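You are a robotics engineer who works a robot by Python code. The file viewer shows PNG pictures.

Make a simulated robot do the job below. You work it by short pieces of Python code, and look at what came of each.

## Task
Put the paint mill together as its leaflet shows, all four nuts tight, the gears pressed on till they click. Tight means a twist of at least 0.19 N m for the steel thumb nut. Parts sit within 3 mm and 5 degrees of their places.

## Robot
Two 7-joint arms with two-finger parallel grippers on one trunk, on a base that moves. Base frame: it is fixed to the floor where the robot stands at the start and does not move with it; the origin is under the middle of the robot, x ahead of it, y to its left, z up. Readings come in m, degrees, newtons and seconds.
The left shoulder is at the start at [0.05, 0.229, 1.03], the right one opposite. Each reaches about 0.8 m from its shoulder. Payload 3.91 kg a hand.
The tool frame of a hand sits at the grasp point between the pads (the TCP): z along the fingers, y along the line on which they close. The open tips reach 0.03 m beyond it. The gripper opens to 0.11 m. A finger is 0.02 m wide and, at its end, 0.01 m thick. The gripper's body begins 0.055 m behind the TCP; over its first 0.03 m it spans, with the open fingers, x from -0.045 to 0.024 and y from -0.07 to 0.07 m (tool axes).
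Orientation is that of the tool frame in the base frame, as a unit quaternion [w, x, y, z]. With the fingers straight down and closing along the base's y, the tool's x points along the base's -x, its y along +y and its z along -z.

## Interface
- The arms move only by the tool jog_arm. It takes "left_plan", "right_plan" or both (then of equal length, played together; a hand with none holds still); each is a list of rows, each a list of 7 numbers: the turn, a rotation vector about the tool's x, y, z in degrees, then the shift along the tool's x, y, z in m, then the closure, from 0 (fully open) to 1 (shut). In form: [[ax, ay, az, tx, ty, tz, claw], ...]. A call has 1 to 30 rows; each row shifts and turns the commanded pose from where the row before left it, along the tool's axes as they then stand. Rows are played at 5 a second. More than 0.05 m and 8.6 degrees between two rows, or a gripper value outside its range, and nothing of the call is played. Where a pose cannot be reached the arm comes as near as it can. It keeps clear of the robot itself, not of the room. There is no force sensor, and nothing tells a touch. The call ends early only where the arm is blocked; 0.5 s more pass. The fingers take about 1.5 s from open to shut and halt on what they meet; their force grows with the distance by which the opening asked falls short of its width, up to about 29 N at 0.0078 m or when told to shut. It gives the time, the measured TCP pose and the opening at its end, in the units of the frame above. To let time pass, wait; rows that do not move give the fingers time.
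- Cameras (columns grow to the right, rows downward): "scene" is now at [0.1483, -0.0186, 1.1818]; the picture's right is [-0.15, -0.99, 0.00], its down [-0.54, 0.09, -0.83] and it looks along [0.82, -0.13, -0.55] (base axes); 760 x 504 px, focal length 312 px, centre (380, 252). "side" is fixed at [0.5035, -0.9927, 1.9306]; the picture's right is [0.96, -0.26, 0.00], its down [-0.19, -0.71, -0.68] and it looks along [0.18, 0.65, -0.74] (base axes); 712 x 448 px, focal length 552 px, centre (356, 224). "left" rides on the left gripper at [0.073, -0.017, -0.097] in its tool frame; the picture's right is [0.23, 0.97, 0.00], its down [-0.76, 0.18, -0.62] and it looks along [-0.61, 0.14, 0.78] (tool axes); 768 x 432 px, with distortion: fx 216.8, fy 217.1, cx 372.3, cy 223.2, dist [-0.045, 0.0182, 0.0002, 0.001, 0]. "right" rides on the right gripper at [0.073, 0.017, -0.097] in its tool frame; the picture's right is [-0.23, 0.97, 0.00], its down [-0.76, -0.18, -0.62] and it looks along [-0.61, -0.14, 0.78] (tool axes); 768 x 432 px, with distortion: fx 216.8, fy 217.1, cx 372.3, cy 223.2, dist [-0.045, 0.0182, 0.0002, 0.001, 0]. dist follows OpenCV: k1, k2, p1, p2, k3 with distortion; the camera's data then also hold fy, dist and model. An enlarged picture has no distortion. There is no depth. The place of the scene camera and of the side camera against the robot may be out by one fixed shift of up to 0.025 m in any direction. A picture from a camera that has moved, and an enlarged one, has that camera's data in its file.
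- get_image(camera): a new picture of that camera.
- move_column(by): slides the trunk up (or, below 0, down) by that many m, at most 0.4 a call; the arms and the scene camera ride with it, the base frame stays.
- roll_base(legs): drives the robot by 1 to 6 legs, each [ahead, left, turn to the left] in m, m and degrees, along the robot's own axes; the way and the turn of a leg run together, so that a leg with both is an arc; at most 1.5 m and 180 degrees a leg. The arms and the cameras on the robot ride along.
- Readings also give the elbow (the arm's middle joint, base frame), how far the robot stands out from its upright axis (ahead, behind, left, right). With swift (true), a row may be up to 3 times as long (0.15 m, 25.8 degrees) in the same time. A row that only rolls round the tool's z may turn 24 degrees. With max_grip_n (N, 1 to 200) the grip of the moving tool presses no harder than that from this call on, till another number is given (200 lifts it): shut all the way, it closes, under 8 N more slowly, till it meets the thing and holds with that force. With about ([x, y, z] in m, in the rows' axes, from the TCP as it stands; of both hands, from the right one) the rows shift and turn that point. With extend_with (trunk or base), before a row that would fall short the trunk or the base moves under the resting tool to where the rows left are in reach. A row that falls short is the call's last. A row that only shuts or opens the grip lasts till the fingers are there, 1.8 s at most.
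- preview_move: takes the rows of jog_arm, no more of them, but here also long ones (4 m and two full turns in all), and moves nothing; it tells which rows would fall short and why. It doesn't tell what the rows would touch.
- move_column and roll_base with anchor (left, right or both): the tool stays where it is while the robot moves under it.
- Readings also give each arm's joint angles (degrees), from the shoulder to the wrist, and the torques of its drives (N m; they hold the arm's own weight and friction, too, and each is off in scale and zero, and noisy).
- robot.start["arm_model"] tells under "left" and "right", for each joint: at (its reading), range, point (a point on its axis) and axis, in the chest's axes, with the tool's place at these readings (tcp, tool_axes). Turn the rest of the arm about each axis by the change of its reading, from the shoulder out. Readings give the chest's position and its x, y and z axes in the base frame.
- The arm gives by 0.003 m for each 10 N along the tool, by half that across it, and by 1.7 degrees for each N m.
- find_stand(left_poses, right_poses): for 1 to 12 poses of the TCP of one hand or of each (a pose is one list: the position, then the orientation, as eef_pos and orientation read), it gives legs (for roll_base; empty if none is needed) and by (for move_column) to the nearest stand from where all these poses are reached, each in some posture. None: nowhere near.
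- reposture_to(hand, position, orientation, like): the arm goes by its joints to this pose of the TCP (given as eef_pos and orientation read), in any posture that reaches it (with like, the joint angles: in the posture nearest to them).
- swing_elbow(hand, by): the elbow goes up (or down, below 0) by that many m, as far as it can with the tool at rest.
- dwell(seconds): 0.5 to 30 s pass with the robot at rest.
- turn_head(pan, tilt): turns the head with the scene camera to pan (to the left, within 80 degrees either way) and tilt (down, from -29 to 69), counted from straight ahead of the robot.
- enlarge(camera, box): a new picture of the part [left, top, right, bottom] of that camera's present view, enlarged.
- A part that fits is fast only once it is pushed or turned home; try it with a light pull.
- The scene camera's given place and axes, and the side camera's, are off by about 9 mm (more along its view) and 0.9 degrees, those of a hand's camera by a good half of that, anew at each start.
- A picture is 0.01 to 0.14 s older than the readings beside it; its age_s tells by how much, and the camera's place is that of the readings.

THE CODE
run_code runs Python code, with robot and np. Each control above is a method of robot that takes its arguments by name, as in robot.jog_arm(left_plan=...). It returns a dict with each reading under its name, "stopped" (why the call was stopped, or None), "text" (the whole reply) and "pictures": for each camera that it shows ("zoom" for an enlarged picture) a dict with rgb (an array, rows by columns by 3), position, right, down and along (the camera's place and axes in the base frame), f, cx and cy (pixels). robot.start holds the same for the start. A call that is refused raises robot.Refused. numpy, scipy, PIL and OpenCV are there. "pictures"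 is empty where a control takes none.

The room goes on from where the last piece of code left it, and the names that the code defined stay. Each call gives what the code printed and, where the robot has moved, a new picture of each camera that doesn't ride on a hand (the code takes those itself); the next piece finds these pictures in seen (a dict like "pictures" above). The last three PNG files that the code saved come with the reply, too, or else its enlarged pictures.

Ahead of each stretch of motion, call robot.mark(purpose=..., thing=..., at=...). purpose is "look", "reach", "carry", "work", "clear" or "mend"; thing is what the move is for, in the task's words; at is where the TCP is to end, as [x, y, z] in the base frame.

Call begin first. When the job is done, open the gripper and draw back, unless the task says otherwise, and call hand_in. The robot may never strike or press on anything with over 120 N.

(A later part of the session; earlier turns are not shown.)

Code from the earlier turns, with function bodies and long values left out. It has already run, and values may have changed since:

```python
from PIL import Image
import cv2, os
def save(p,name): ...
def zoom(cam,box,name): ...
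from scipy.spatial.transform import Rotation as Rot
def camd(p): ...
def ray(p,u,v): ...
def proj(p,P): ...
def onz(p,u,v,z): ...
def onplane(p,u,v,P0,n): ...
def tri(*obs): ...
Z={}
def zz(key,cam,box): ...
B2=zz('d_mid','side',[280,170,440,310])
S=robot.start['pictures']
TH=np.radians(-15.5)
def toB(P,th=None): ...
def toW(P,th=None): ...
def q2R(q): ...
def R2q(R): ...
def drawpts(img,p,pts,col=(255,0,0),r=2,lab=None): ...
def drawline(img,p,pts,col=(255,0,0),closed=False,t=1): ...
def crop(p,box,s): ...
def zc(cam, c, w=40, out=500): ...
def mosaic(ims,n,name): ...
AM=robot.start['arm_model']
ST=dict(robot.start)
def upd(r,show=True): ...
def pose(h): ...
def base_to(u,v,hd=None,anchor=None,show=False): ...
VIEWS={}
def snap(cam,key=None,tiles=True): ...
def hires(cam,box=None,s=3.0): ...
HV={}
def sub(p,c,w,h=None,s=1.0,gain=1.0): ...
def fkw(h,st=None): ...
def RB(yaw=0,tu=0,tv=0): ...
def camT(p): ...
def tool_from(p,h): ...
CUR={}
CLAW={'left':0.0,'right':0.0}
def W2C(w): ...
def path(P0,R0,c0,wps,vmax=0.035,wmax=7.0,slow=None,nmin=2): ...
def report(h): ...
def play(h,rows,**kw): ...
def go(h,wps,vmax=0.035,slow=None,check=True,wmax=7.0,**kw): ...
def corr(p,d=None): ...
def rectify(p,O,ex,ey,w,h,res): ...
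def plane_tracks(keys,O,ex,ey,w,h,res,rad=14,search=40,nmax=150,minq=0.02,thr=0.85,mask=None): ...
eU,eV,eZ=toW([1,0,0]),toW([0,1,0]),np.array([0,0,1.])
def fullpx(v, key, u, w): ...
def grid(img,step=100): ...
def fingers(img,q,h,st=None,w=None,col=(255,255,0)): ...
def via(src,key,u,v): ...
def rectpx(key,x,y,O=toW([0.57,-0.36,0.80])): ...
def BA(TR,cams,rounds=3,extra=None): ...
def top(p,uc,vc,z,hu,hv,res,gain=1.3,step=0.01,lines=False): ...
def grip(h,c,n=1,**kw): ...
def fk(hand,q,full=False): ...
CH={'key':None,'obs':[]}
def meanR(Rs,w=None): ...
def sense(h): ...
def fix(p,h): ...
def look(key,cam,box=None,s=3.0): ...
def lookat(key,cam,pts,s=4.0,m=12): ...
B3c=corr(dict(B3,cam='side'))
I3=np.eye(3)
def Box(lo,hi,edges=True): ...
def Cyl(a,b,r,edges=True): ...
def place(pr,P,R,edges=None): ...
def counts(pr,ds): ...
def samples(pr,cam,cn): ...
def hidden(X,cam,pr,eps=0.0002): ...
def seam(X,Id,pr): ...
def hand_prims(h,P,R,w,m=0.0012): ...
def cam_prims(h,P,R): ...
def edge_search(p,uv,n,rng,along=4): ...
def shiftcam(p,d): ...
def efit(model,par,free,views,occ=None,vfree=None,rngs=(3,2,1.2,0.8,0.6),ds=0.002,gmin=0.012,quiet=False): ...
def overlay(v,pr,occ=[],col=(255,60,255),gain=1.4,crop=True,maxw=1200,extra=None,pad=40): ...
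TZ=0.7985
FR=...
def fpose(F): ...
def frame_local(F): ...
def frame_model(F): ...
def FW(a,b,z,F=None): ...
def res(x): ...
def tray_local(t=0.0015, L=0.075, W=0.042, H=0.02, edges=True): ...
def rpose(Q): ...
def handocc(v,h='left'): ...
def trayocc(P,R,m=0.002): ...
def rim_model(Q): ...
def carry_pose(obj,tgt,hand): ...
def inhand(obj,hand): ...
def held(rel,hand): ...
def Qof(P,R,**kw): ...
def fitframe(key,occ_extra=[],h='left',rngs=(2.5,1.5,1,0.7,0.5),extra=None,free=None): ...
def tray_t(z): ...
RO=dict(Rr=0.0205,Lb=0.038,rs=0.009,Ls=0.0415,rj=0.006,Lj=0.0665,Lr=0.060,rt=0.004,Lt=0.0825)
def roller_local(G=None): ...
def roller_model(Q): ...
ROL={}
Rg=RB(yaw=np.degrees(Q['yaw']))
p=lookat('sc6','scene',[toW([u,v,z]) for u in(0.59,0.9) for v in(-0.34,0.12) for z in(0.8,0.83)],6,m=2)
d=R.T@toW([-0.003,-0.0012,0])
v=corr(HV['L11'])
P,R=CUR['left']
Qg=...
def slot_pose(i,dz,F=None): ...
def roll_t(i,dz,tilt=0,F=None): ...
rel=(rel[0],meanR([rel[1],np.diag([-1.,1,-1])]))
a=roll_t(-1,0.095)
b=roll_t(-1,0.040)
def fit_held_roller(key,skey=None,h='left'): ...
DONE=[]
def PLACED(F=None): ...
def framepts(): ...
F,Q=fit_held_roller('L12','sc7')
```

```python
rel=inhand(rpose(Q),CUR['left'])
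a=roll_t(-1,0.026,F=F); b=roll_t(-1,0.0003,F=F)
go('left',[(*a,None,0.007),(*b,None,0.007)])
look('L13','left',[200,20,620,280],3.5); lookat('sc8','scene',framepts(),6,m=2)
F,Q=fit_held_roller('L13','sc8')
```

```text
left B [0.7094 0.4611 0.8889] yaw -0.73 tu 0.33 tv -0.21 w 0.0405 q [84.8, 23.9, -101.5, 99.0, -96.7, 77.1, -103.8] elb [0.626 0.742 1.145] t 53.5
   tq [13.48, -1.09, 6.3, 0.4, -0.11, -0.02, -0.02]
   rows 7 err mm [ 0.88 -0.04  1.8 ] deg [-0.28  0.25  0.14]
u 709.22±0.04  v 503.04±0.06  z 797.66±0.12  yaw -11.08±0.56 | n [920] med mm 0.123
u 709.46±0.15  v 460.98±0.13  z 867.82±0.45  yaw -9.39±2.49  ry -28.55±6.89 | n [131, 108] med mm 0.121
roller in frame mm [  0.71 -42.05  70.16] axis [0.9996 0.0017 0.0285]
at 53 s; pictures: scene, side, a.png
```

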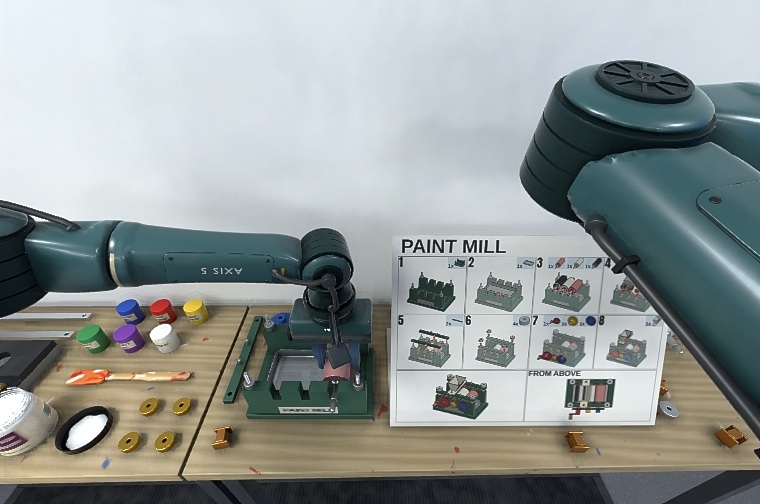

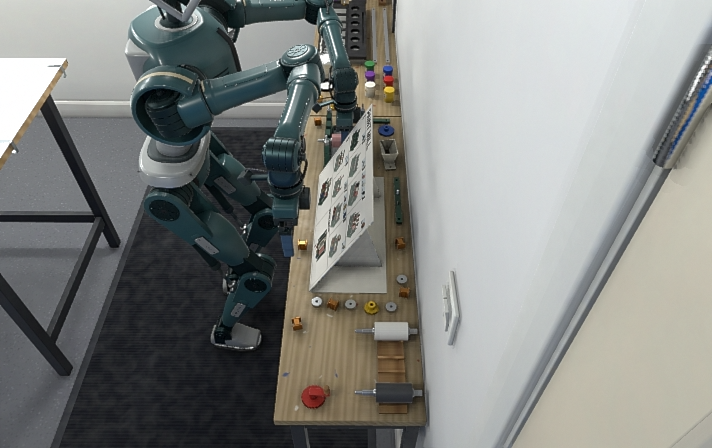

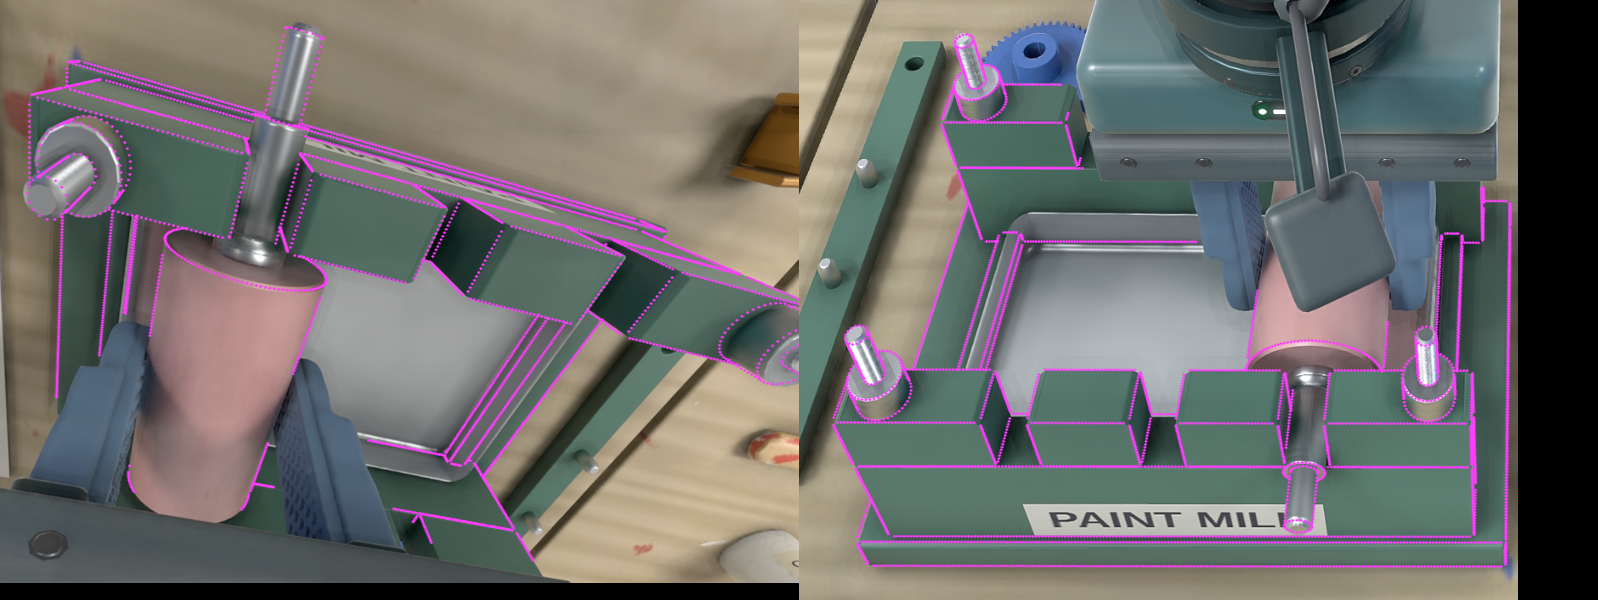

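```python
P,R=CUR['left']
go('left',[(P+toW([-0.0007,0,-0.0025]),R,None)],vmax=0.002)
robot.mark(purpose='clear',thing='pink roller',at=toW([0.62,0.50,1.02]).tolist())
grip('left',W2C(0.05))
P,R=CUR['left']
go('left',[(P+[0,0,0.035],R,None,0.02),(toW([0.695,0.47,0.975]),RB(),W2C(0.058)),(toW([0.62,0.52,1.02]),RB(),None)])
def check_rollers(ids,skey,hkey=None):
    s=corr(HV[skey]); hp=CUR['left']; o2=hand_prims('left',*hp,ST['left_gripper_width'])+cam_prims('left',*hp)
    ro=sum([place(roller_local(),*slot_pose(i,0),False) for i in ids],[])
    _,V=efit(frame_model,FR,{},[s],[o2+ro],{0:(0.001,0.002)},rngs=(2.5,1.5,1,0.7),quiet=True); vs=V; oc=[o2]
    if hkey:
        v=corr(HV[hkey]); _,V=efit(frame_model,FR,{},[v],[handocc(v)+ro],{0:(0.001,0.002)},rngs=(2.5,1.5,1,0.7),quiet=True); vs=vs+V; oc.append(handocc(v))
    M=[]
    for i in ids:
        oth=sum([place(roller_local(),*slot_pose(j,0),False) for j in ids if j!=i],[])
        Q,_=efit(roller_model,Qof(*slot_pose(i,0)),dict(u=.002,v=.002,z=.003,yaw=.02,ry=.03),vs,[o+frame_model(FR)+oth for o in oc],rngs=(2,1.5,1,0.7,0.5),quiet=True); M+=roller_model(Q)
        P,R=fpose(FR); Pq,Rq=rpose(Q); print(i,'roller in frame mm',(R.T@(Pq-P)*1000).round(2),'axis',(R.T@Rq[:,0]).round(4))
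    mosaic([overlay(a,M,o+frame_model(FR),maxw=700) for a,o in zip(vs,oc)],2,'a.png')
lookat('L14','left',framepts(),4); lookat('sc9','scene',framepts(),6,m=2); check_rollers([-1],'sc9','L14')
```

```text
left B [0.7095 0.4607 0.8866] yaw -0.84 tu 0.33 tv -0.31 w 0.0405 q [84.5, 23.7, -101.6, 98.7, -96.9, 76.9, -103.9] elb [0.627 0.743 1.149] t 54.3
   tq [14.21, -0.59, 6.67, 0.78, 0.0, -0.06, 0.06]
   rows 3 err mm [ 0.83 -0.38  0.25] deg [ 0.03  0.09 -0.11]
left B [0.7093 0.4606 0.8869] yaw -0.85 tu 0.35 tv -0.30 w 0.0502 q [84.5, 23.7, -101.6, 98.8, -96.9, 76.9, -103.9] elb [0.627 0.743 1.149] t 54.9
   tq [12.27, -1.09, 5.31, 0.98, 0.04, 0.06, 0.06]
left B [0.619  0.5199 1.0206] yaw 0.22 tu -0.21 tv 0.27 w 0.0578 q [99.5, 39.7, -92.9, 126.6, -82.5, 88.4, -92.5] elb [0.586 0.819 1.213] t 57.1
   tq [9.52, -1.4, 4.75, -0.84, 0.2, 0.12, -0.04]
   rows 8 err mm [-0.95 -0.13  0.56] deg [ 0.12 -0.32  0.22]
-1 roller in frame mm [ -0.04 -42.4   66.47] axis [ 1.      0.002  -0.0063]
at 57 s; pictures: scene, side, a.png
```

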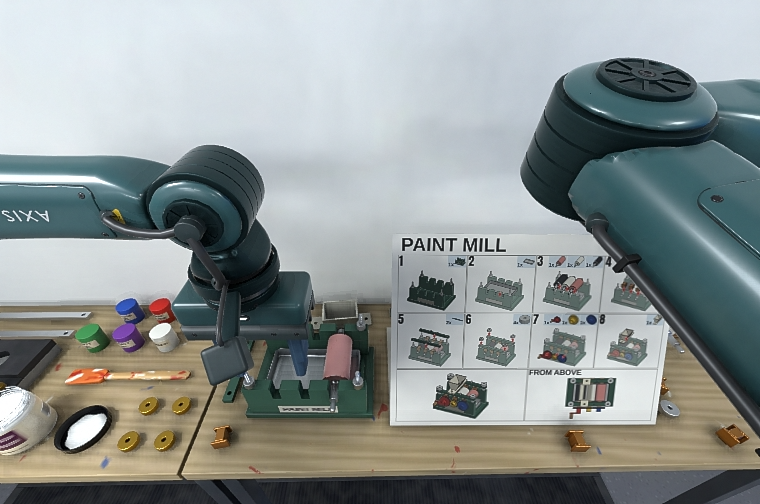

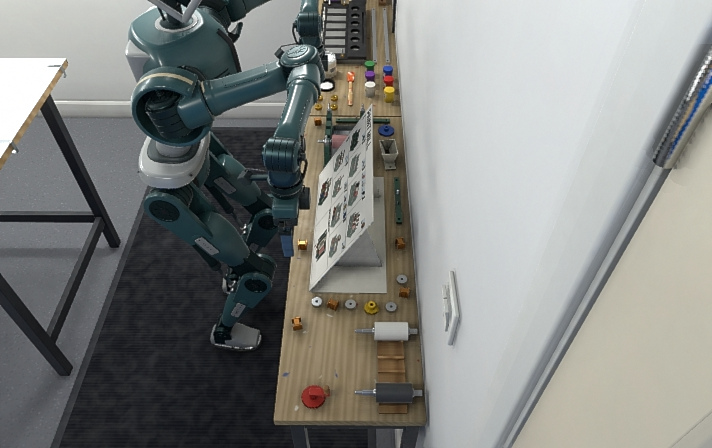

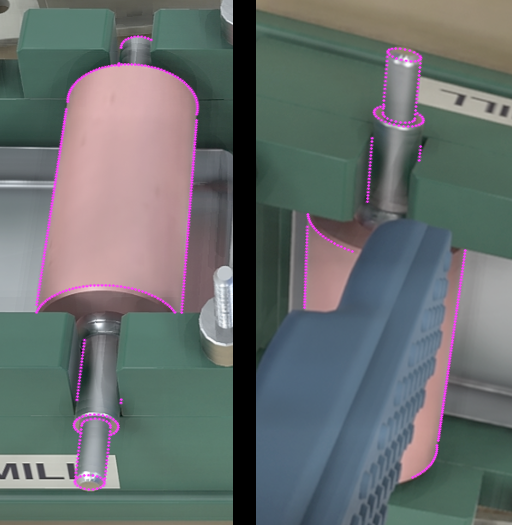

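```python
B2c=corr(dict(B2,cam='side'))
for n,u,v,z in[('gus R front',275,307,0.803),('gus R back',426,308,0.803),('gus L back',422,86,0.803),('plate BR',441,393,0.802),('plate BL',432,22,0.802),('bar1 a',473,32,0.8075),('bar1 b',481,156,0.8075),('nut4',490,348,0.8135)]:
    print(n,toB(onz(B2c,u,v,z)))
g=toB(onz(B2c,426,308,0.803)); print('apex',toB(onplane(B2c,381,188,toW(g),eV)))
print('leaf TR',toB(onplane(B2c,398,165,toW([0.6282,0,0.8]),toW([1,-0.0067,-0.5676]))),'TL',toB(onplane(B3c,398,152,toW([0.6282,0,0.8]),toW([1,-0.0067,-0.5676]))))
s=corr(HV['sc6']); print('gus',toB(onz(s,832,258,0.803)),'plate',toB(onz(s,1090,235,0.802)),'table back',toB(onz(s,1000,84,TZ)),toB(onz(s,1300,84,TZ)))
s=corr(dict(seen['scene'],cam='scene')); print('TL',toB(onplane(s,393,236,toW([0.6282,0,0.8]),toW([1,-0.0067,-0.5676]))))
s1=corr(dict(VIEWS['sc1']['full'],cam='scene')); sd=corr(dict(S['side'],cam='side'))
p=zz('sw','side',[420,260,480,360]); save(p,'a.png')
Image.fromarray(s1['rgb'][100:200,400:500]).resize((600,600),Image.BICUBIC).save('b.png')
```

```text
gus R front [0.6919 0.0404 0.803 ]
gus R back [0.8136 0.0402 0.803 ]
gus L back [0.8156 0.293  0.803 ]
plate BR [ 0.8235 -0.0421  0.802 ]
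plate BL [0.8268 0.3786 0.802 ]
bar1 a [0.864  0.3594 0.8075]
bar1 b [0.8647 0.2032 0.8075]
nut4 [ 0.8624 -0.0071  0.8135]
apex [0.7755 0.0402 0.9481]
leaf TR [ 0.7846 -0.0535  1.0761] TL [0.7869 0.3618 1.0754]
gus [0.8122 0.0386 0.803 ] plate [ 0.822 -0.044  0.802] table back [0.8951 0.0149 0.7985] [ 0.8945 -0.0966  0.7985]
TL [0.7796 0.3751 1.0623]
at 57 s; pictures: a.png, b.png
```

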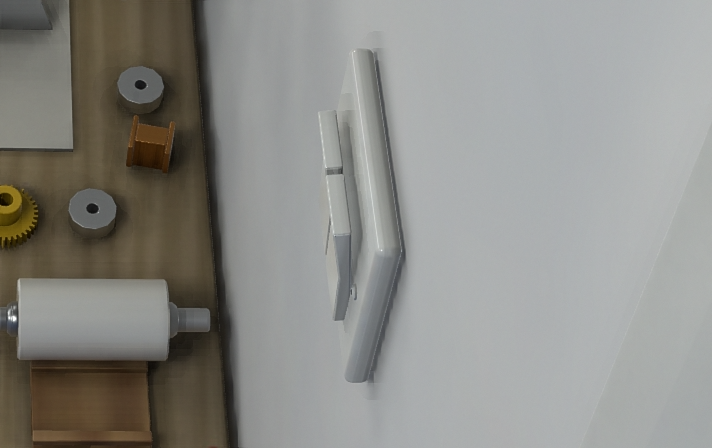

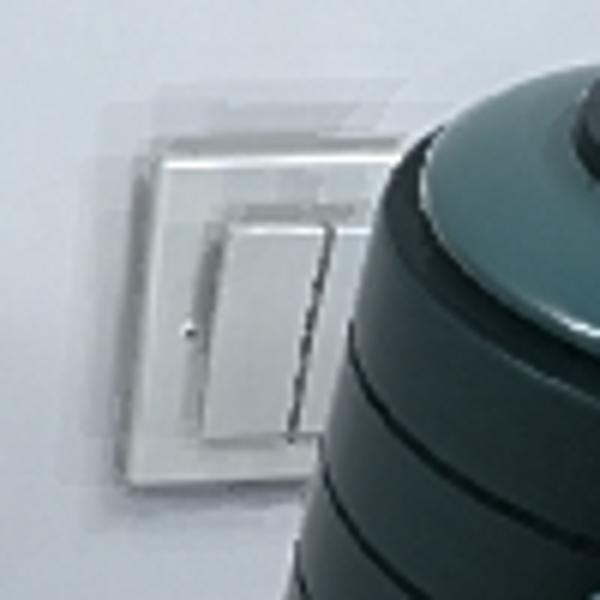

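```python
sw=corr(dict(Z['sw'],cam='side'))
X,e=tri((s1,426.7,124.5),(sw,371,51)); print('switch TL at wall',toB(X),e)
X,e=tri((s1,400+230/6-.4,100+226/6-.4),(sw,319,113)); print('rocker TL',toB(X),e)
WALL=0.897
RB0=Rot.from_euler('z',TH).as_matrix()
def BB(lo,hi): return place([Box(lo,hi,False)],np.zeros(3),RB0)[0]
LEAF_OFF=np.zeros(3)
def leaflet():
    n=np.array([1,0,-0.5676]); n/=np.linalg.norm(n); t=np.array([0.5676,0,1]); t/=np.linalg.norm(t); Rl=np.stack([n,[0,1,0],t],1)
    c=np.array([0.6282+0.001,0.1675,0.8])+t*0.153+n*0.002
    L=[dict(t='b',c=toW(c),h=np.array([0.003,0.211,0.153]),R=RB0@Rl,e=False),BB([0.63,-0.043,0.798],[0.825,0.379,0.803])]
    for v in(0.042,0.295):
        for u0,u1,z in[(0.66,0.816,0.84),(0.68,0.805,0.88),(0.70,0.795,0.92),(0.73,0.785,0.97)]: L.append(BB([u0,v-0.003,0.8],[u1,v+0.003,z]))
    return [dict(q,c=q['c']+LEAF_OFF) for q in L]
def ENV(frame=True):
    E={'wall':[BB([WALL,-2,0],[1.3,2,2.5])],'switch':[BB([0.878,-0.365,1.10],[0.9,-0.27,1.2])],'table':[BB([0.577,-0.365,0.765],[0.895,1.8,TZ])],'leaflet':leaflet(),
       'jars':[BB([0.76,0.755,0.8],[0.885,0.95,0.85]),BB([0.60,0.86,0.8],[0.70,0.97,0.90]),BB([0.6,0.97,0.8],[0.8,1.5,0.90])]}
    if frame: E['frame']=frame_model(FR)+PLACED()
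    return E
def sdist(X,q):
    L=(X-q['c'])@q['R']
    d=np.abs(L)-q['h'] if q['t']=='b' else np.stack([np.hypot(L[:,0],L[:,1])-q['h'][0],np.abs(L[:,2])-q['h'][2]],1)
    return np.linalg.norm(np.maximum(d,0),axis=1)+np.minimum(d.max(1),0)
def surf(pr,ds=0.006):
    out=[]
    for q in pr:
        h=q['h']; g=[np.linspace(-h[i],h[i],max(2,int(2*h[i]/ds)+1)) for i in range(3)]
        if q['t']=='b':
            X=np.stack(np.meshgrid(*g),-1).reshape(-1,3); X=X[(np.abs(np.abs(X)-h)<1e-9).any(1)]
        else:
            an=np.linspace(0,2*np.pi,max(12,int(6.3*h[0]/ds)),endpoint=False); X=np.array([[h[0]*np.cos(a),h[0]*np.sin(a),z] for a in an for z in g[2]])
        out.append(X@q['R'].T+q['c'])
    return np.concatenate(out)
_HP={}
def hand_pts(h,w):
    k=(h,round(w,3))
    if k not in _HP:
        pr=hand_prims(h,np.zeros(3),I3,w,0.0); _HP[k]={'body':surf(pr[:2]+[Cyl([0,0,-.19],[0,0,-.11],.036)],0.008),'fing':surf(pr[3:],0.004),'cam':surf(cam_prims(h,np.zeros(3),I3),0.008)}
    return _HP[k]
def clear(h,P,R,w,E=None,arm=None):
    E=E or ENV(); out={}
    for n,X in hand_pts(h,w).items():
        Xw=X@R.T+P
        for e,pr in E.items(): out[n+'-'+e]=min(sdist(Xw,q).min() for q in pr)
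    W=P-0.19*R[:,2]
    for e,pr in E.items(): out['wrist-'+e]=min(sdist(W[None],q).min() for q in pr)-0.047
    if arm is not None:
        S_,El=arm; s=np.linspace(0,1,16)[:,None]
        for e,pr in E.items():
            out['fore-'+e]=min((sdist(W+(El-W)*s,q)-(0.034+0.022*s[:,0])).min() for q in pr); out['upper-'+e]=min(sdist(S_+(El-S_)*s,q).min() for q in pr)-0.055
    return out
def tight(o,lim=0.02): return {k:round(v*1000) for k,v in sorted(o.items(),key=lambda kv:kv[1]) if v<lim}
QLIM=np.array(AM['left']['range'])
def chest_at(u,v,hd=None,z=1.18): return toW([u,v,z]),Rot.from_euler('z',TH if hd is None else np.radians(hd)).as_matrix()
def ik(h,q,P,R,ch=None,it=30):
    Cp,Cr=ch or (CH['P'],CH['R']); Pt=Cr.T@(P-Cp); Rt=Cr.T@R; q=np.array(q,float)
    for i in range(it):
        t,Rr,pts,axs=fk(h,q,True); e=np.r_[Pt-t,0.25*cv2.Rodrigues(Rt@Rr.T)[0].ravel()]
        if np.abs(e).max()<2e-5: break
        J=np.vstack([np.cross(axs,t-pts).T,0.25*axs.T]); m=np.minimum(q-QLIM[:,0],QLIM[:,1]-q); Wt=np.where(m<1,0.02,1.0)
        dq=Wt*(J.T@np.linalg.solve((J*Wt)@J.T+1e-5*np.eye(6),e)); dq*=min(1,0.3/np.abs(dq).max()); q=np.clip(q+np.degrees(dq),QLIM[:,0],QLIM[:,1])
    return q,np.abs(e).max()
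def armpts(h,q,ch=None):
    Cp,Cr=ch or (CH['P'],CH['R']); pts=fk(h,q,True)[2]; return Cp+Cr@pts[1],Cp+Cr@pts[3]
def simulate(h,wps,q=None,start=None,ch=None,claw=None,E=None,lim=0.02,**kw):
    q=ST[h+'_joint angles'] if q is None else q; P0,R0=start or CUR[h]; rows,tr=path(P0,R0,CLAW[h] if claw is None else claw,wps,**kw); worst={}; E=E or ENV(); em=0; mm=999
    for P,R,c in tr:
        q,e=ik(h,q,P,R,ch); em=max(em,e); mm=min(mm,np.minimum(q-QLIM[:,0],QLIM[:,1]-q).min()); w=0.11*(1-c) if c<0.999 else (kw.get('held') or ST[h+'_gripper_width'])
        for k,v in clear(h,P,R,w,E,armpts(h,q,ch)).items(): worst[k]=min(worst.get(k,9),v)
    print('sim rows',len(rows),'q',q.round(0),'elb',toB(armpts(h,q,ch)[1]).round(3),'ikerr',round(em*1000,1),'limit margin',round(mm),tight(worst,lim)); return q
DONE=place(roller_local(),np.array([0,-0.042,FR['zb']+0.006]),I3)
relw=(np.array([0,0,0.023]),np.diag([-1.,1,-1]))
for i in(0,1):
    def tt(dz,tilt): 
        P,R=slot_pose(i,dz); Ro=R@Rot.from_euler('x',-tilt,degrees=True).as_matrix(); Rh=Ro@relw[1].T; return P-Rh@relw[0],Rh,W2C(0.041)
    simulate('left',[tt(0.09,35),tt(0.04,50),tt(0,50)],claw=W2C(0.041)); print(tight(clear('left',*tt(0,50)[:2],0.047)))
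```

```text
switch TL at wall [ 0.9045 -0.3062  1.2353] [0.0012 0.0012]
rocker TL [ 0.8869 -0.3208  1.2194] [0.0004 0.0004]
sim rows 10 q [  61.   54.  -84.  102.  -65.   44. -156.] elb [0.51  0.876 1.082] ikerr 0.0 limit margin 16 {'body-frame': 3, 'fing-frame': 5}
{'body-frame': 3, 'fing-frame': 5}
sim rows 10 q [  61.   59.  -85.  100.  -58.   47. -164.] elb [0.492 0.892 1.094] ikerr 0.0 limit margin 8 {}
{'fing-frame': 19}
at 57 s; pictures: none, as the robot has not moved
```

```python
WALL=0.902
_ENV=ENV
def ENV(frame=True):
    E=_ENV(frame); E['switch']=[BB([0.884,-0.395,1.14],[0.91,-0.30,1.24])]; return E
def fetch_roller(n,vb):
    Q=ROL[n]; Rg=RB(yaw=0.1); u=0.828-0.006; v=Q['v']-0.0005
    robot.mark(purpose='reach',thing=n+' roller',at=toW([u,v,0.849]).tolist())
    base_to(0.28,vb); sense('left')
    wps=[(toW([0.79,v-0.003,0.94]),Rg,W2C(0.058)),(toW([u,v,0.878]),Rg,None,0.025),(toW([u,v,0.8485]),Rg,None)]
    simulate('left',wps,slow=0.014)
    return wps
wps=fetch_roller('white',-0.27)
```

```text
base [ 0.2804 -0.2572] -16.1 t 63.3
sim rows 12 q [  81.   18. -101.   67.  -93.   74. -129.] elb [0.626 0.046 1.122] ikerr 0.0 limit margin 22 {'fore-leaflet': 8}
at 63 s; pictures: scene, side
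```

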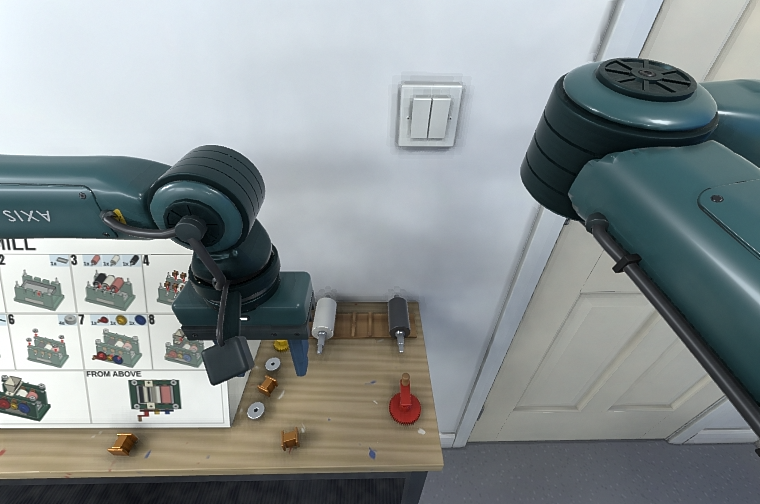

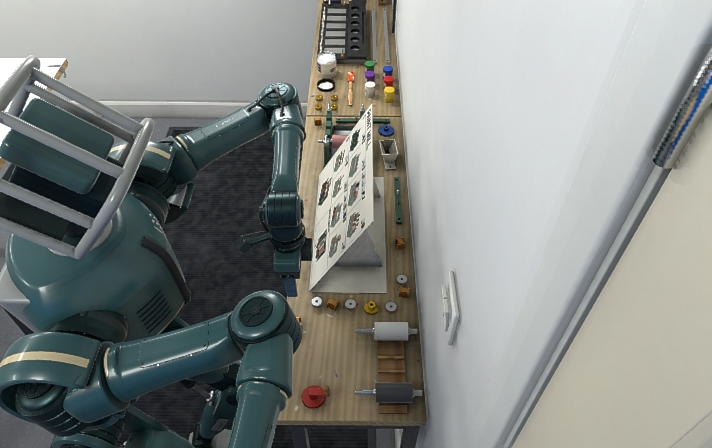

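```python
def roller_wps(n,tu):
    Q=ROL[n]; Rg=RB(yaw=0.1,tu=tu); C=toW([0.822,Q['v']-0.0005,0.8255]); z=Rg[:,2]
    return [(C-0.023*z+toW([-0.035,-0.012,0.09]),Rg,W2C(0.056)),(C-0.053*z,Rg,None,0.025),(C-0.023*z,Rg,None)]
for tu in(-6,-9,-12): q=simulate('left',roller_wps('white',tu),slow=0.014,lim=0.05)
q0=[99.5, 39.7, -92.9, 126.6, -82.5, 88.4, -92.5]
for vb in(0.42,0.48,0.54):
    for i in(0,1):
        simulate('left',[tt(0.09,35),tt(0.04,50),tt(0,50)],q=q0,start=(toW([0.62,vb+0.11,1.02]),RB()),ch=chest_at(0.28,vb),claw=W2C(0.041))
```

```text
sim rows 12 q [  82.   14. -103.   65.  -95.   78. -127.] elb [0.631 0.026 1.126] ikerr 0.0 limit margin 23 {'fing-table': 16, 'fore-leaflet': 21, 'wrist-wall': 33, 'body-wall': 34, 'fore-wall': 46}
sim rows 12 q [  82.   12. -104.   63.  -95.   79. -126.] elb [0.633 0.015 1.127] ikerr 0.0 limit margin 23 {'fing-table': 14, 'fore-leaflet': 27, 'wrist-wall': 33, 'body-wall': 34, 'fore-wall': 46}
sim rows 12 q [  82.   10. -106.   62.  -96.   81. -125.] elb [0.634 0.004 1.128] ikerr 0.0 limit margin 23 {'fing-table': 12, 'wrist-wall': 33, 'fore-leaflet': 33, 'body-wall': 34, 'fore-wall': 46}
sim rows 10 q [  60.   51.  -84.  100.  -66.   44. -154.] elb [0.512 0.879 1.078] ikerr 0.0 limit margin 18 {'body-frame': 3, 'fing-frame': 5}
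sim rows 10 q [  61.   57.  -84.   99.  -60.   47. -162.] elb [0.494 0.897 1.09 ] ikerr 0.0 limit margin 10 {}
sim rows 10 q [  60.   43.  -84.  100.  -75.   42. -143.] elb [0.54  0.906 1.063] ikerr 0.0 limit margin 22 {'body-frame': 3, 'fing-frame': 5}
sim rows 10 q [  60.   49.  -84.  100.  -69.   43. -151.] elb [0.521 0.93  1.073] ikerr 0.0 limit margin 21 {}
sim rows 10 q [  61.   34.  -85.   97.  -83.   40. -134.] elb [0.566 0.925 1.052] ikerr 0.0 limit margin 22 {'body-frame': 3, 'fing-frame': 5}
sim rows 10 q [  61.   40.  -84.   99.  -78.   41. -140.] elb [0.548 0.954 1.06 ] ikerr 0.0 limit margin 22 {}
at 63 s; pictures: none, as the robot has not moved
```

```python
go('left',roller_wps('white',-9),slow=0.014)
look('L15','left',[250,50,490,270],4); v=corr(HV['L15'])
Qg,_=efit(roller_model,ROL['white'],dict(u=.003,v=.003,z=.002,yaw=.02),[v],[handocc(v)])
print('roller in hand',inhand(rpose(Qg),CUR['left'])[0])
overlay(v,roller_model(Qg),handocc(v),maxw=700).save('a.png')
```

```text
left B [ 0.8224 -0.1711  0.8476] yaw 0.25 tu -9.14 tv 0.01 w 0.0561 q [81.4, 12.2, -103.3, 63.1, -96.4, 80.1, -125.8] elb [0.63  0.017 1.123] t 66.0
   tq [15.16, 0.0, 4.54, 0.49, -0.22, 0.13, -0.03]
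   rows 12 err mm [ 0.39 -0.96 -0.64] deg [ 0.12 -0.06  0.15]
u 826.49±0.14  v -165.79±0.13  z 825.32±0.37  yaw 4.27±2.35 | n [196] med mm 0.038
roller in hand [-0.0041  0.0017  0.0228]
at 66 s; pictures: scene, side, a.png
```

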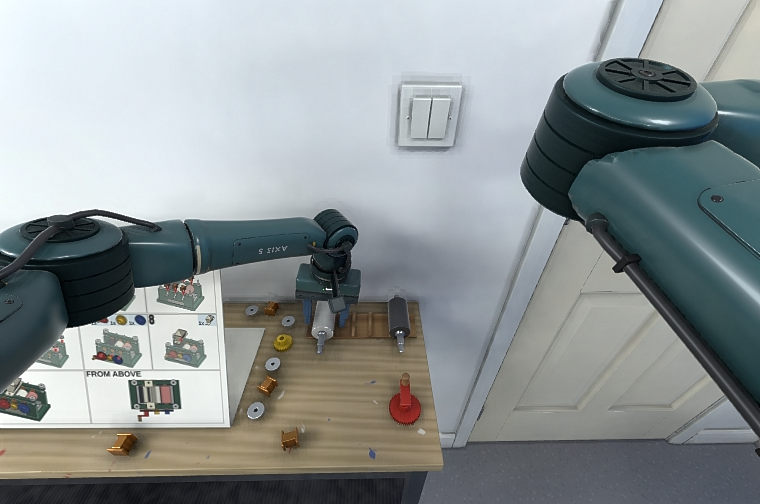

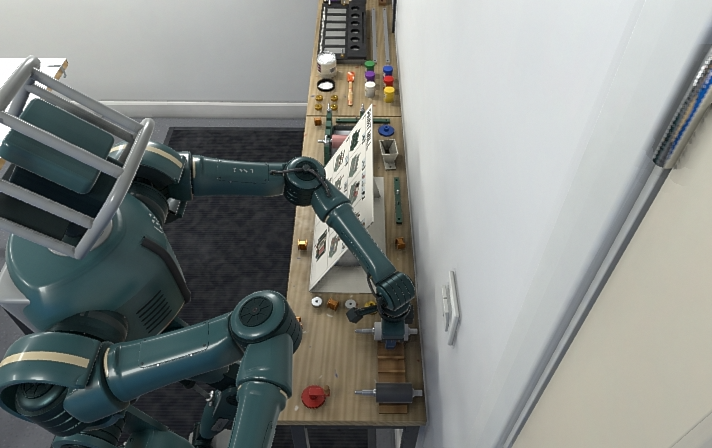

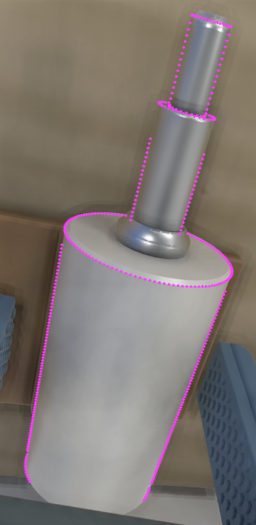

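```python
def take_roller(n,off):
    play('left',[[0,0,0,float(off[0]+0.006),float(off[1]),0,W2C(0.049)],[0,0,0,0,0,0,1.0]])
    robot.mark(purpose='carry',thing=n+' roller',at=(slot_pose({'white':0,'black':1}[n],0)[0]+toW([-0.006,0.0176,0.0148])).tolist())
    P,R=CUR['left']; vb=toB([*ST['robot x, y, heading'][:2],0])[1]
    wps=[(P+toW([-0.003,0,0.04]),R,None,0.018),(toW([0.74,toB(P)[1]+0.005,0.95]),RB(),None),(toW([0.625,vb+0.115,1.01]),RB(tu=10),None)]
    simulate('left',wps); go('left',wps)
take_roller('white',inhand(rpose(Qg),CUR['left'])[0])
rel=(np.array([-0.006,0,0.0228]),np.diag([-1.,1,-1]))
base_to(0.28,0.48); sense('left')
a=roll_t(0,0.095,38); b=roll_t(0,0.042,50)
wps=[(a[0]+toW([-0.015,0.01,0]),a[1],None),(*b,None,0.022)]; simulate('left',wps)
go('left',wps)
lookat('L16','left',framepts(),3.5); lookat('sc10','scene',framepts(),6,m=2)
F,Q=fit_held_roller('L16','sc10')
```

```text
left B [ 0.8199 -0.1698  0.8478] yaw 0.30 tu -8.97 tv -0.02 w 0.0401 q [81.4, 12.8, -103.3, 64.1, -96.5, 80.0, -125.4] elb [0.632 0.016 1.127] t 67.1
   tq [15.24, -0.9, 4.41, 0.62, -0.25, 0.03, 0.11]
sim rows 10 q [  94.   47.  -90.  127.  -84.   81. -100.] elb [0.555 0.183 1.191] ikerr 0.0 limit margin 17 {}
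left B [ 0.6232 -0.1403  1.0105] yaw -0.30 tu 9.97 tv -0.03 w 0.0401 q [96.0, 47.8, -91.6, 127.6, -83.3, 80.0, -100.1] elb [0.553 0.181 1.195] t 69.6
   tq [10.44, -0.74, 6.03, -0.22, 0.0, -0.28, 0.03]
   rows 10 err mm [-1.78  1.96  0.46] deg [ 0.03 -0.03 -0.3 ]
base [0.2753 0.4879] -14.9 t 76.3
sim rows 8 q [  67.   42.  -84.  103.  -74.   44. -137.] elb [0.54  0.915 1.08 ] ikerr 0.0 limit margin 20 {}
left B [0.7045 0.5207 0.9196] yaw -1.19 tu 49.80 tv -0.88 w 0.0401 q [66.2, 41.6, -84.6, 101.9, -74.6, 43.7, -138.0] elb [0.541 0.911 1.084] t 78.4
   tq [13.13, -0.89, 6.73, 2.89, 0.96, -0.82, 0.06]
   rows 8 err mm [ 0.74 -0.5  -2.47] deg [ 0.18 -0.09 -0.07]
u 709.42±0.04  v 503.05±0.06  z 799.25±0.17  yaw -8.12±0.65 | n [824] med mm 0.138
u 710.00±0.10  v 503.70±0.10  z 905.26±0.17  yaw -12.65±2.20  ry 0.10±3.23 | n [157, 197] med mm 0.111
roller in frame mm [  0.57   0.66 106.01] axis [ 1.     -0.0045 -0.0001]
at 78 s; pictures: scene, side, a.png
```

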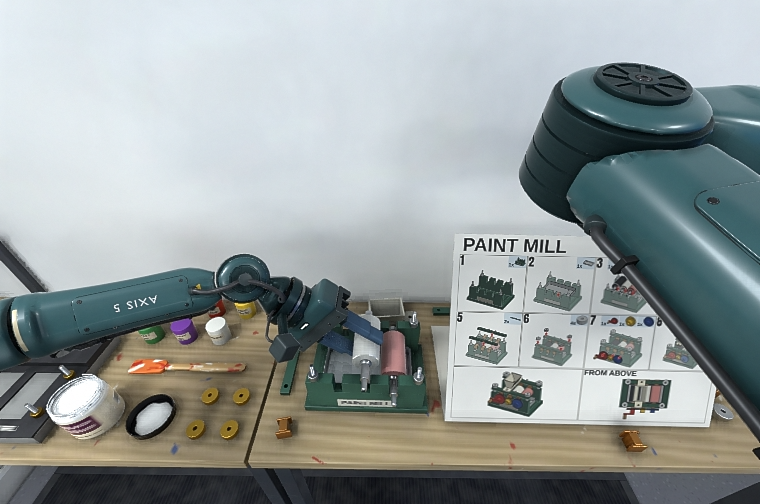

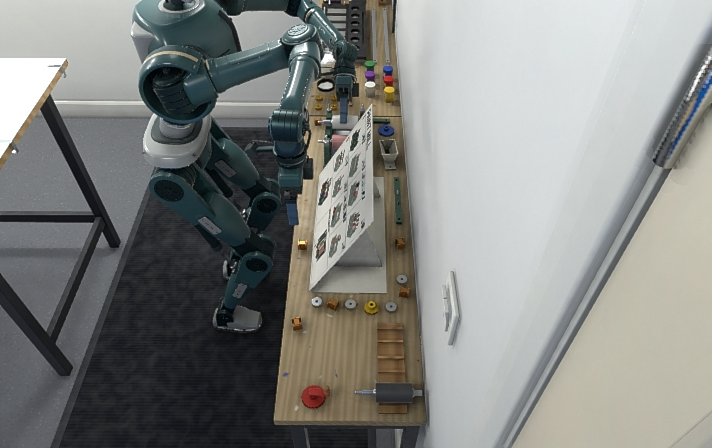

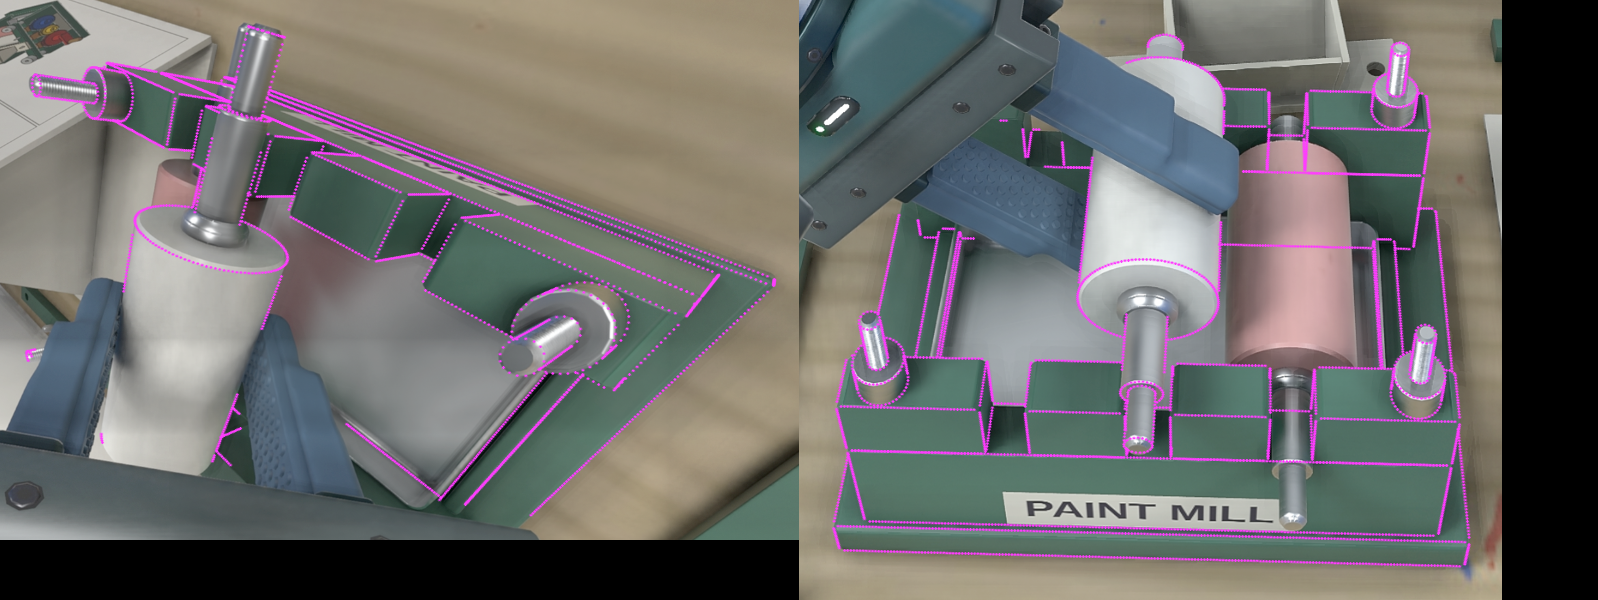

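```python
OFF={'left':toW([-0.0001,0.0003,-0.0016]),'right':np.zeros(3)}
def go(h,wps,vmax=0.035,slow=None,check=True,wmax=7.0,k=0.65,**kw):
    P0,R0=CUR[h]; rows,tr=path(P0-OFF[h],R0,CLAW[h],wps,vmax=vmax,slow=slow,wmax=wmax)
    if check:
        t=robot.preview_move(**{h+'_plan':rows[:30]})['text']
        if 'every row is in reach' not in t: print('PREVIEW:',t); return None
    r=play(h,rows,**kw)
    P,R=CUR[h]; e=P-np.array(wps[-1][0]); OFF[h]=np.zeros(3) if r.get('stopped') else (k*e if np.linalg.norm(e)<0.004 else e)
    print('   rows',len(rows),'err mm',(toB(e)*1000).round(2),'deg',np.degrees(Rot.from_matrix(R@wps[-1][1].T).as_rotvec()).round(2))
    return r
def set_rel_roller(Q):
    global rel
    P,R=rpose(Q); hp=CUR['left']; x=R[:,0]; z=-hp[1][:,2]; y=np.cross(z,x); y/=np.linalg.norm(y); rel=inhand((P,np.stack([x,y,np.cross(x,y)],1)),hp); print('rel',rel[0])
set_rel_roller(Q); F['yaw']=-0.0115
a=roll_t(0,0.026,50,F=F); b=roll_t(0,0.0,50,F=F)
wps=[(*a,None,0.007),(*b,None,0.007)]; simulate('left',wps)
go('left',wps)
lookat('L17','left',framepts(),3.5); lookat('sc11','scene',framepts(),6,m=2)
F,Q=fit_held_roller('L17','sc11')
```

```text
rel [-0.0057  0.0001  0.0221]
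sim rows 7 q [  62.   40.  -86.   98.  -75.   41. -143.] elb [0.536 0.906 1.064] ikerr 0.0 limit margin 29 {'fing-frame': 4, 'body-frame': 9}
left B [0.7036 0.5195 0.8795] yaw -1.25 tu 50.20 tv -1.02 w 0.0401 q [61.4, 40.0, -85.0, 98.0, -74.8, 41.4, -143.3] elb [0.535 0.907 1.064] t 80.1
   tq [11.53, -0.05, 6.1, 3.34, 0.94, -0.62, 0.0]
   rows 7 err mm [-0.29 -0.58 -0.92] deg [-0.17  0.15 -0.1 ]
u 709.20±0.05  v 502.31±0.06  z 798.89±0.11  yaw -10.78±0.61 | n [908] med mm 0.191
u 709.11±0.11  v 502.20±0.11  z 865.10±0.18  yaw -14.38±2.21  ry 3.45±3.37 | n [117, 168] med mm 0.091
roller in frame mm [-0.09 -0.11 66.21] axis [ 1.     -0.0036 -0.0034]
at 80 s; pictures: scene, side, a.png
```

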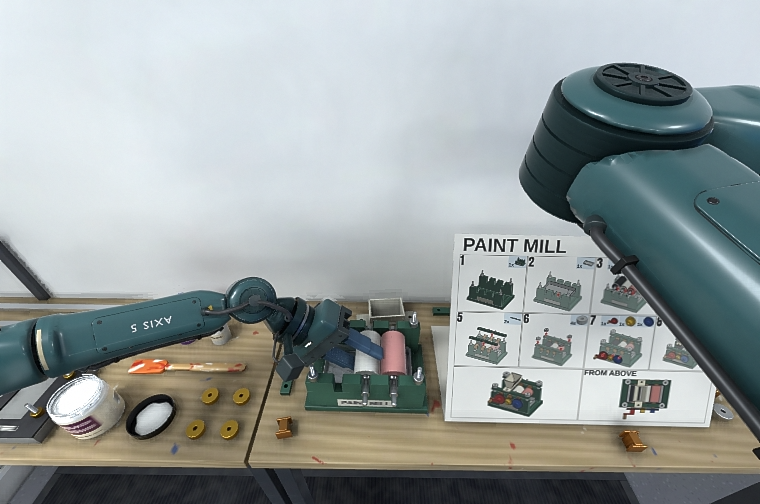

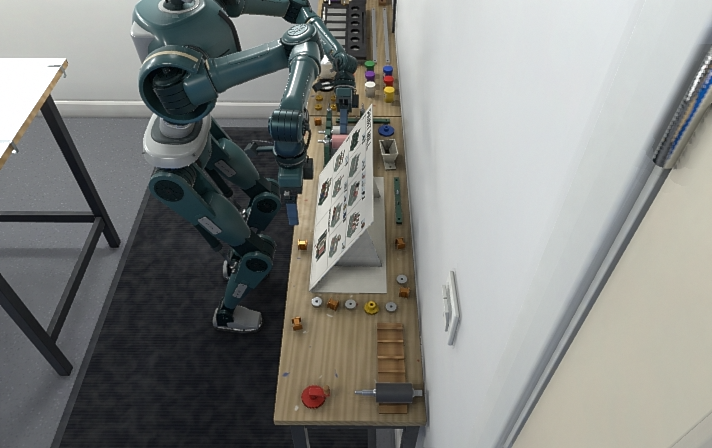

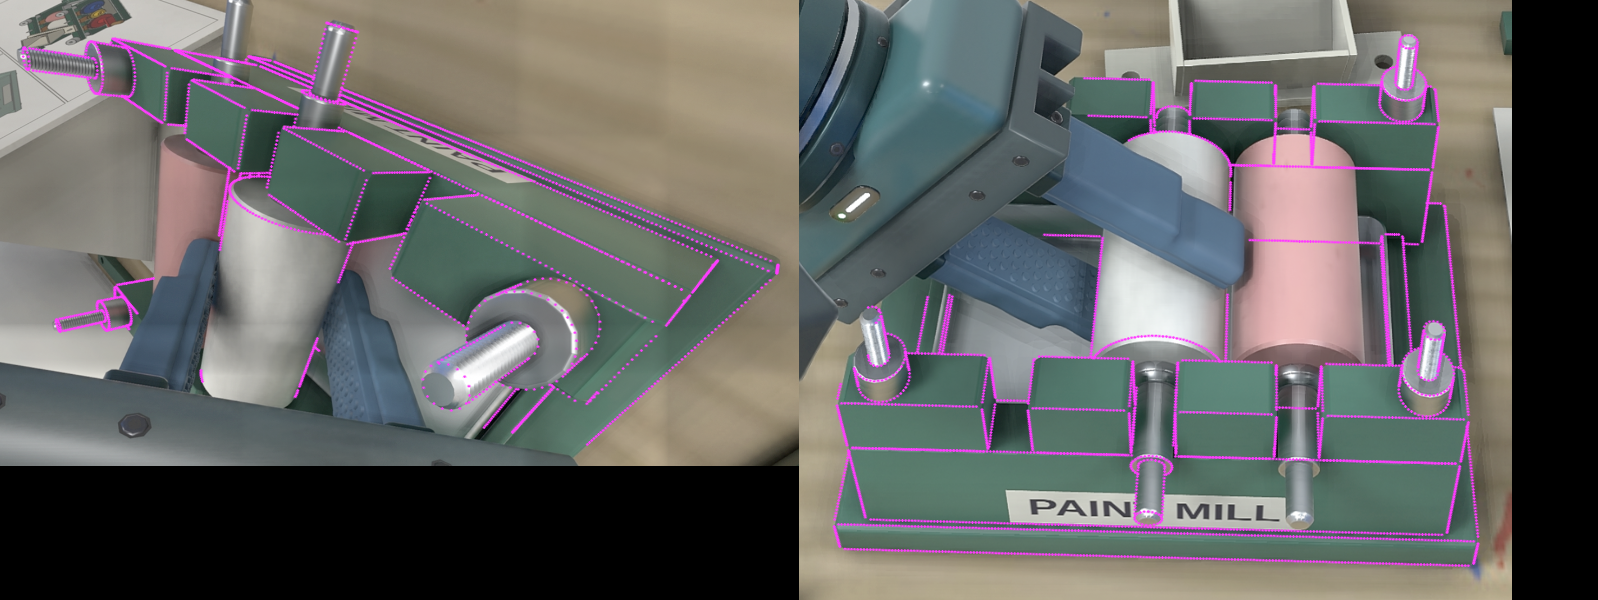

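```python
DONE=DONE+place(roller_local(),np.array([0,0,FR['zb']+0.006]),I3)
def leave_roller(n):
    robot.mark(purpose='clear',thing=n+' roller',at=toW([0.625,0.59,1.02]).tolist())
    grip('left',W2C(0.047))
    P,R=CUR['left']
    wps=[(P-0.025*R[:,2],R,None,0.015),(P-0.04*R[:,2]+[0,0,0.06],RB(tu=38),W2C(0.056)),(toW([0.625,0.59,1.02]),RB(tu=4),None)]
    simulate('left',wps); go('left',wps)
leave_roller('white')
robot.mark(purpose='reach',thing='black roller',at=toW([0.822,-0.315,0.849]).tolist())
base_to(0.28,-0.36); sense('left')
ROL['black'].update(v=-0.3152,z=0.8255)
def roller_wps(n,tu):
    Q=ROL[n]; Rg=RB(yaw=0.1,tu=tu); C=toW([0.821,Q['v']-0.0003,0.8255]); z=Rg[:,2]
    return [(C-0.023*z+toW([-0.035,0.008,0.09]),Rg,W2C(0.056)),(C-0.053*z,Rg,None,0.025),(C-0.023*z,Rg,None)]
q=simulate('left',roller_wps('black',4),slow=0.014,lim=0.05)
```

```text
left B [0.7033 0.5197 0.8796] yaw -1.16 tu 50.22 tv -0.90 w 0.0471 q [61.4, 40.1, -85.0, 98.2, -75.0, 41.3, -143.1] elb [0.535 0.907 1.064] t 80.6
   tq [10.81, 0.26, 5.65, 2.82, 0.65, -0.46, 0.01]
sim rows 10 q [ 98.  38. -93. 122. -83.  84. -97.] elb [0.568 0.898 1.215] ikerr 0.0 limit margin 22 {'fing-frame': 1, 'body-frame': 11}
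left B [0.6253 0.591  1.0189] yaw 0.31 tu 3.96 tv -0.11 w 0.0556 q [96.9, 38.4, -91.9, 122.3, -83.5, 85.2, -96.8] elb [0.571 0.896 1.21 ] t 83.0
   tq [10.19, -0.5, 4.65, -0.45, 0.2, -0.07, 0.03]
   rows 10 err mm [ 0.32  1.04 -1.11] deg [0.07 0.12 0.31]
base [ 0.2846 -0.3472] -14.6 t 90.6
sim rows 12 q [  79.   10.  -99.   62.  -92.   72. -128.] elb [ 0.631 -0.082  1.118] ikerr 0.0 limit margin 26 {'fing-table': 17, 'wrist-wall': 34, 'body-wall': 35, 'wrist-switch': 40, 'fore-wall': 47}
at 91 s; pictures: scene, side
```

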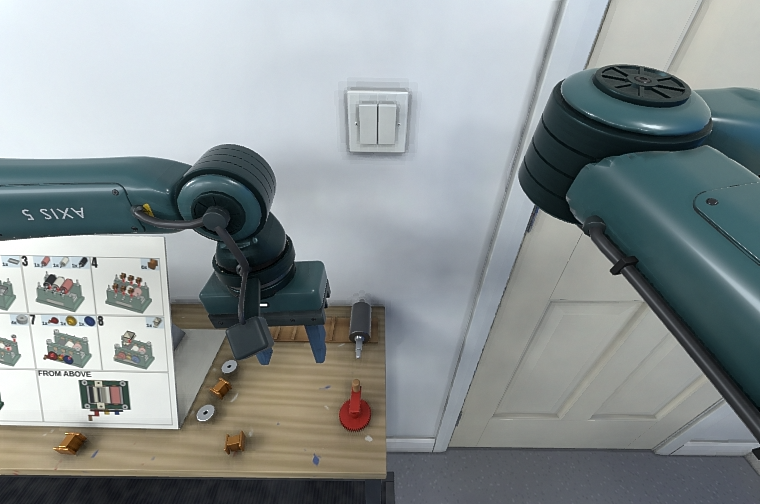

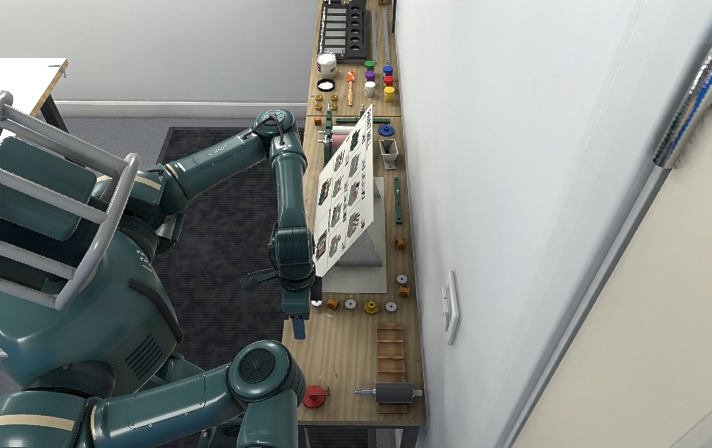

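```python
go('left',roller_wps('black',4),slow=0.014)
look('L18','left',[250,50,490,270],4); v=corr(HV['L18'])
Qg,_=efit(roller_model,dict(ROL['black'],u=0.827),dict(u=.003,v=.003,z=.002,yaw=.02),[v],[handocc(v)])
print('roller in hand',inhand(rpose(Qg),CUR['left'])[0])
overlay(v,roller_model(Qg),handocc(v),maxw=700).save('a.png')
```

```text
left B [ 0.8219 -0.3128  0.848 ] yaw 0.25 tu 3.98 tv -0.09 w 0.0556 q [77.9, 9.7, -98.2, 61.6, -93.2, 72.3, -127.8] elb [ 0.629 -0.082  1.118] t 93.2
   tq [14.85, -1.29, 4.58, 0.85, 0.14, -0.09, 0.03]
   rows 12 err mm [ 0.94  1.1  -0.48] deg [0.05 0.09 0.15]
u 825.98±0.15  v -314.69±0.08  z 825.51±0.40  yaw 3.54±2.42 | n [192] med mm 0.053
roller in hand [-0.0041 -0.0003  0.0225]
at 93 s; pictures: scene, side, a.png
```

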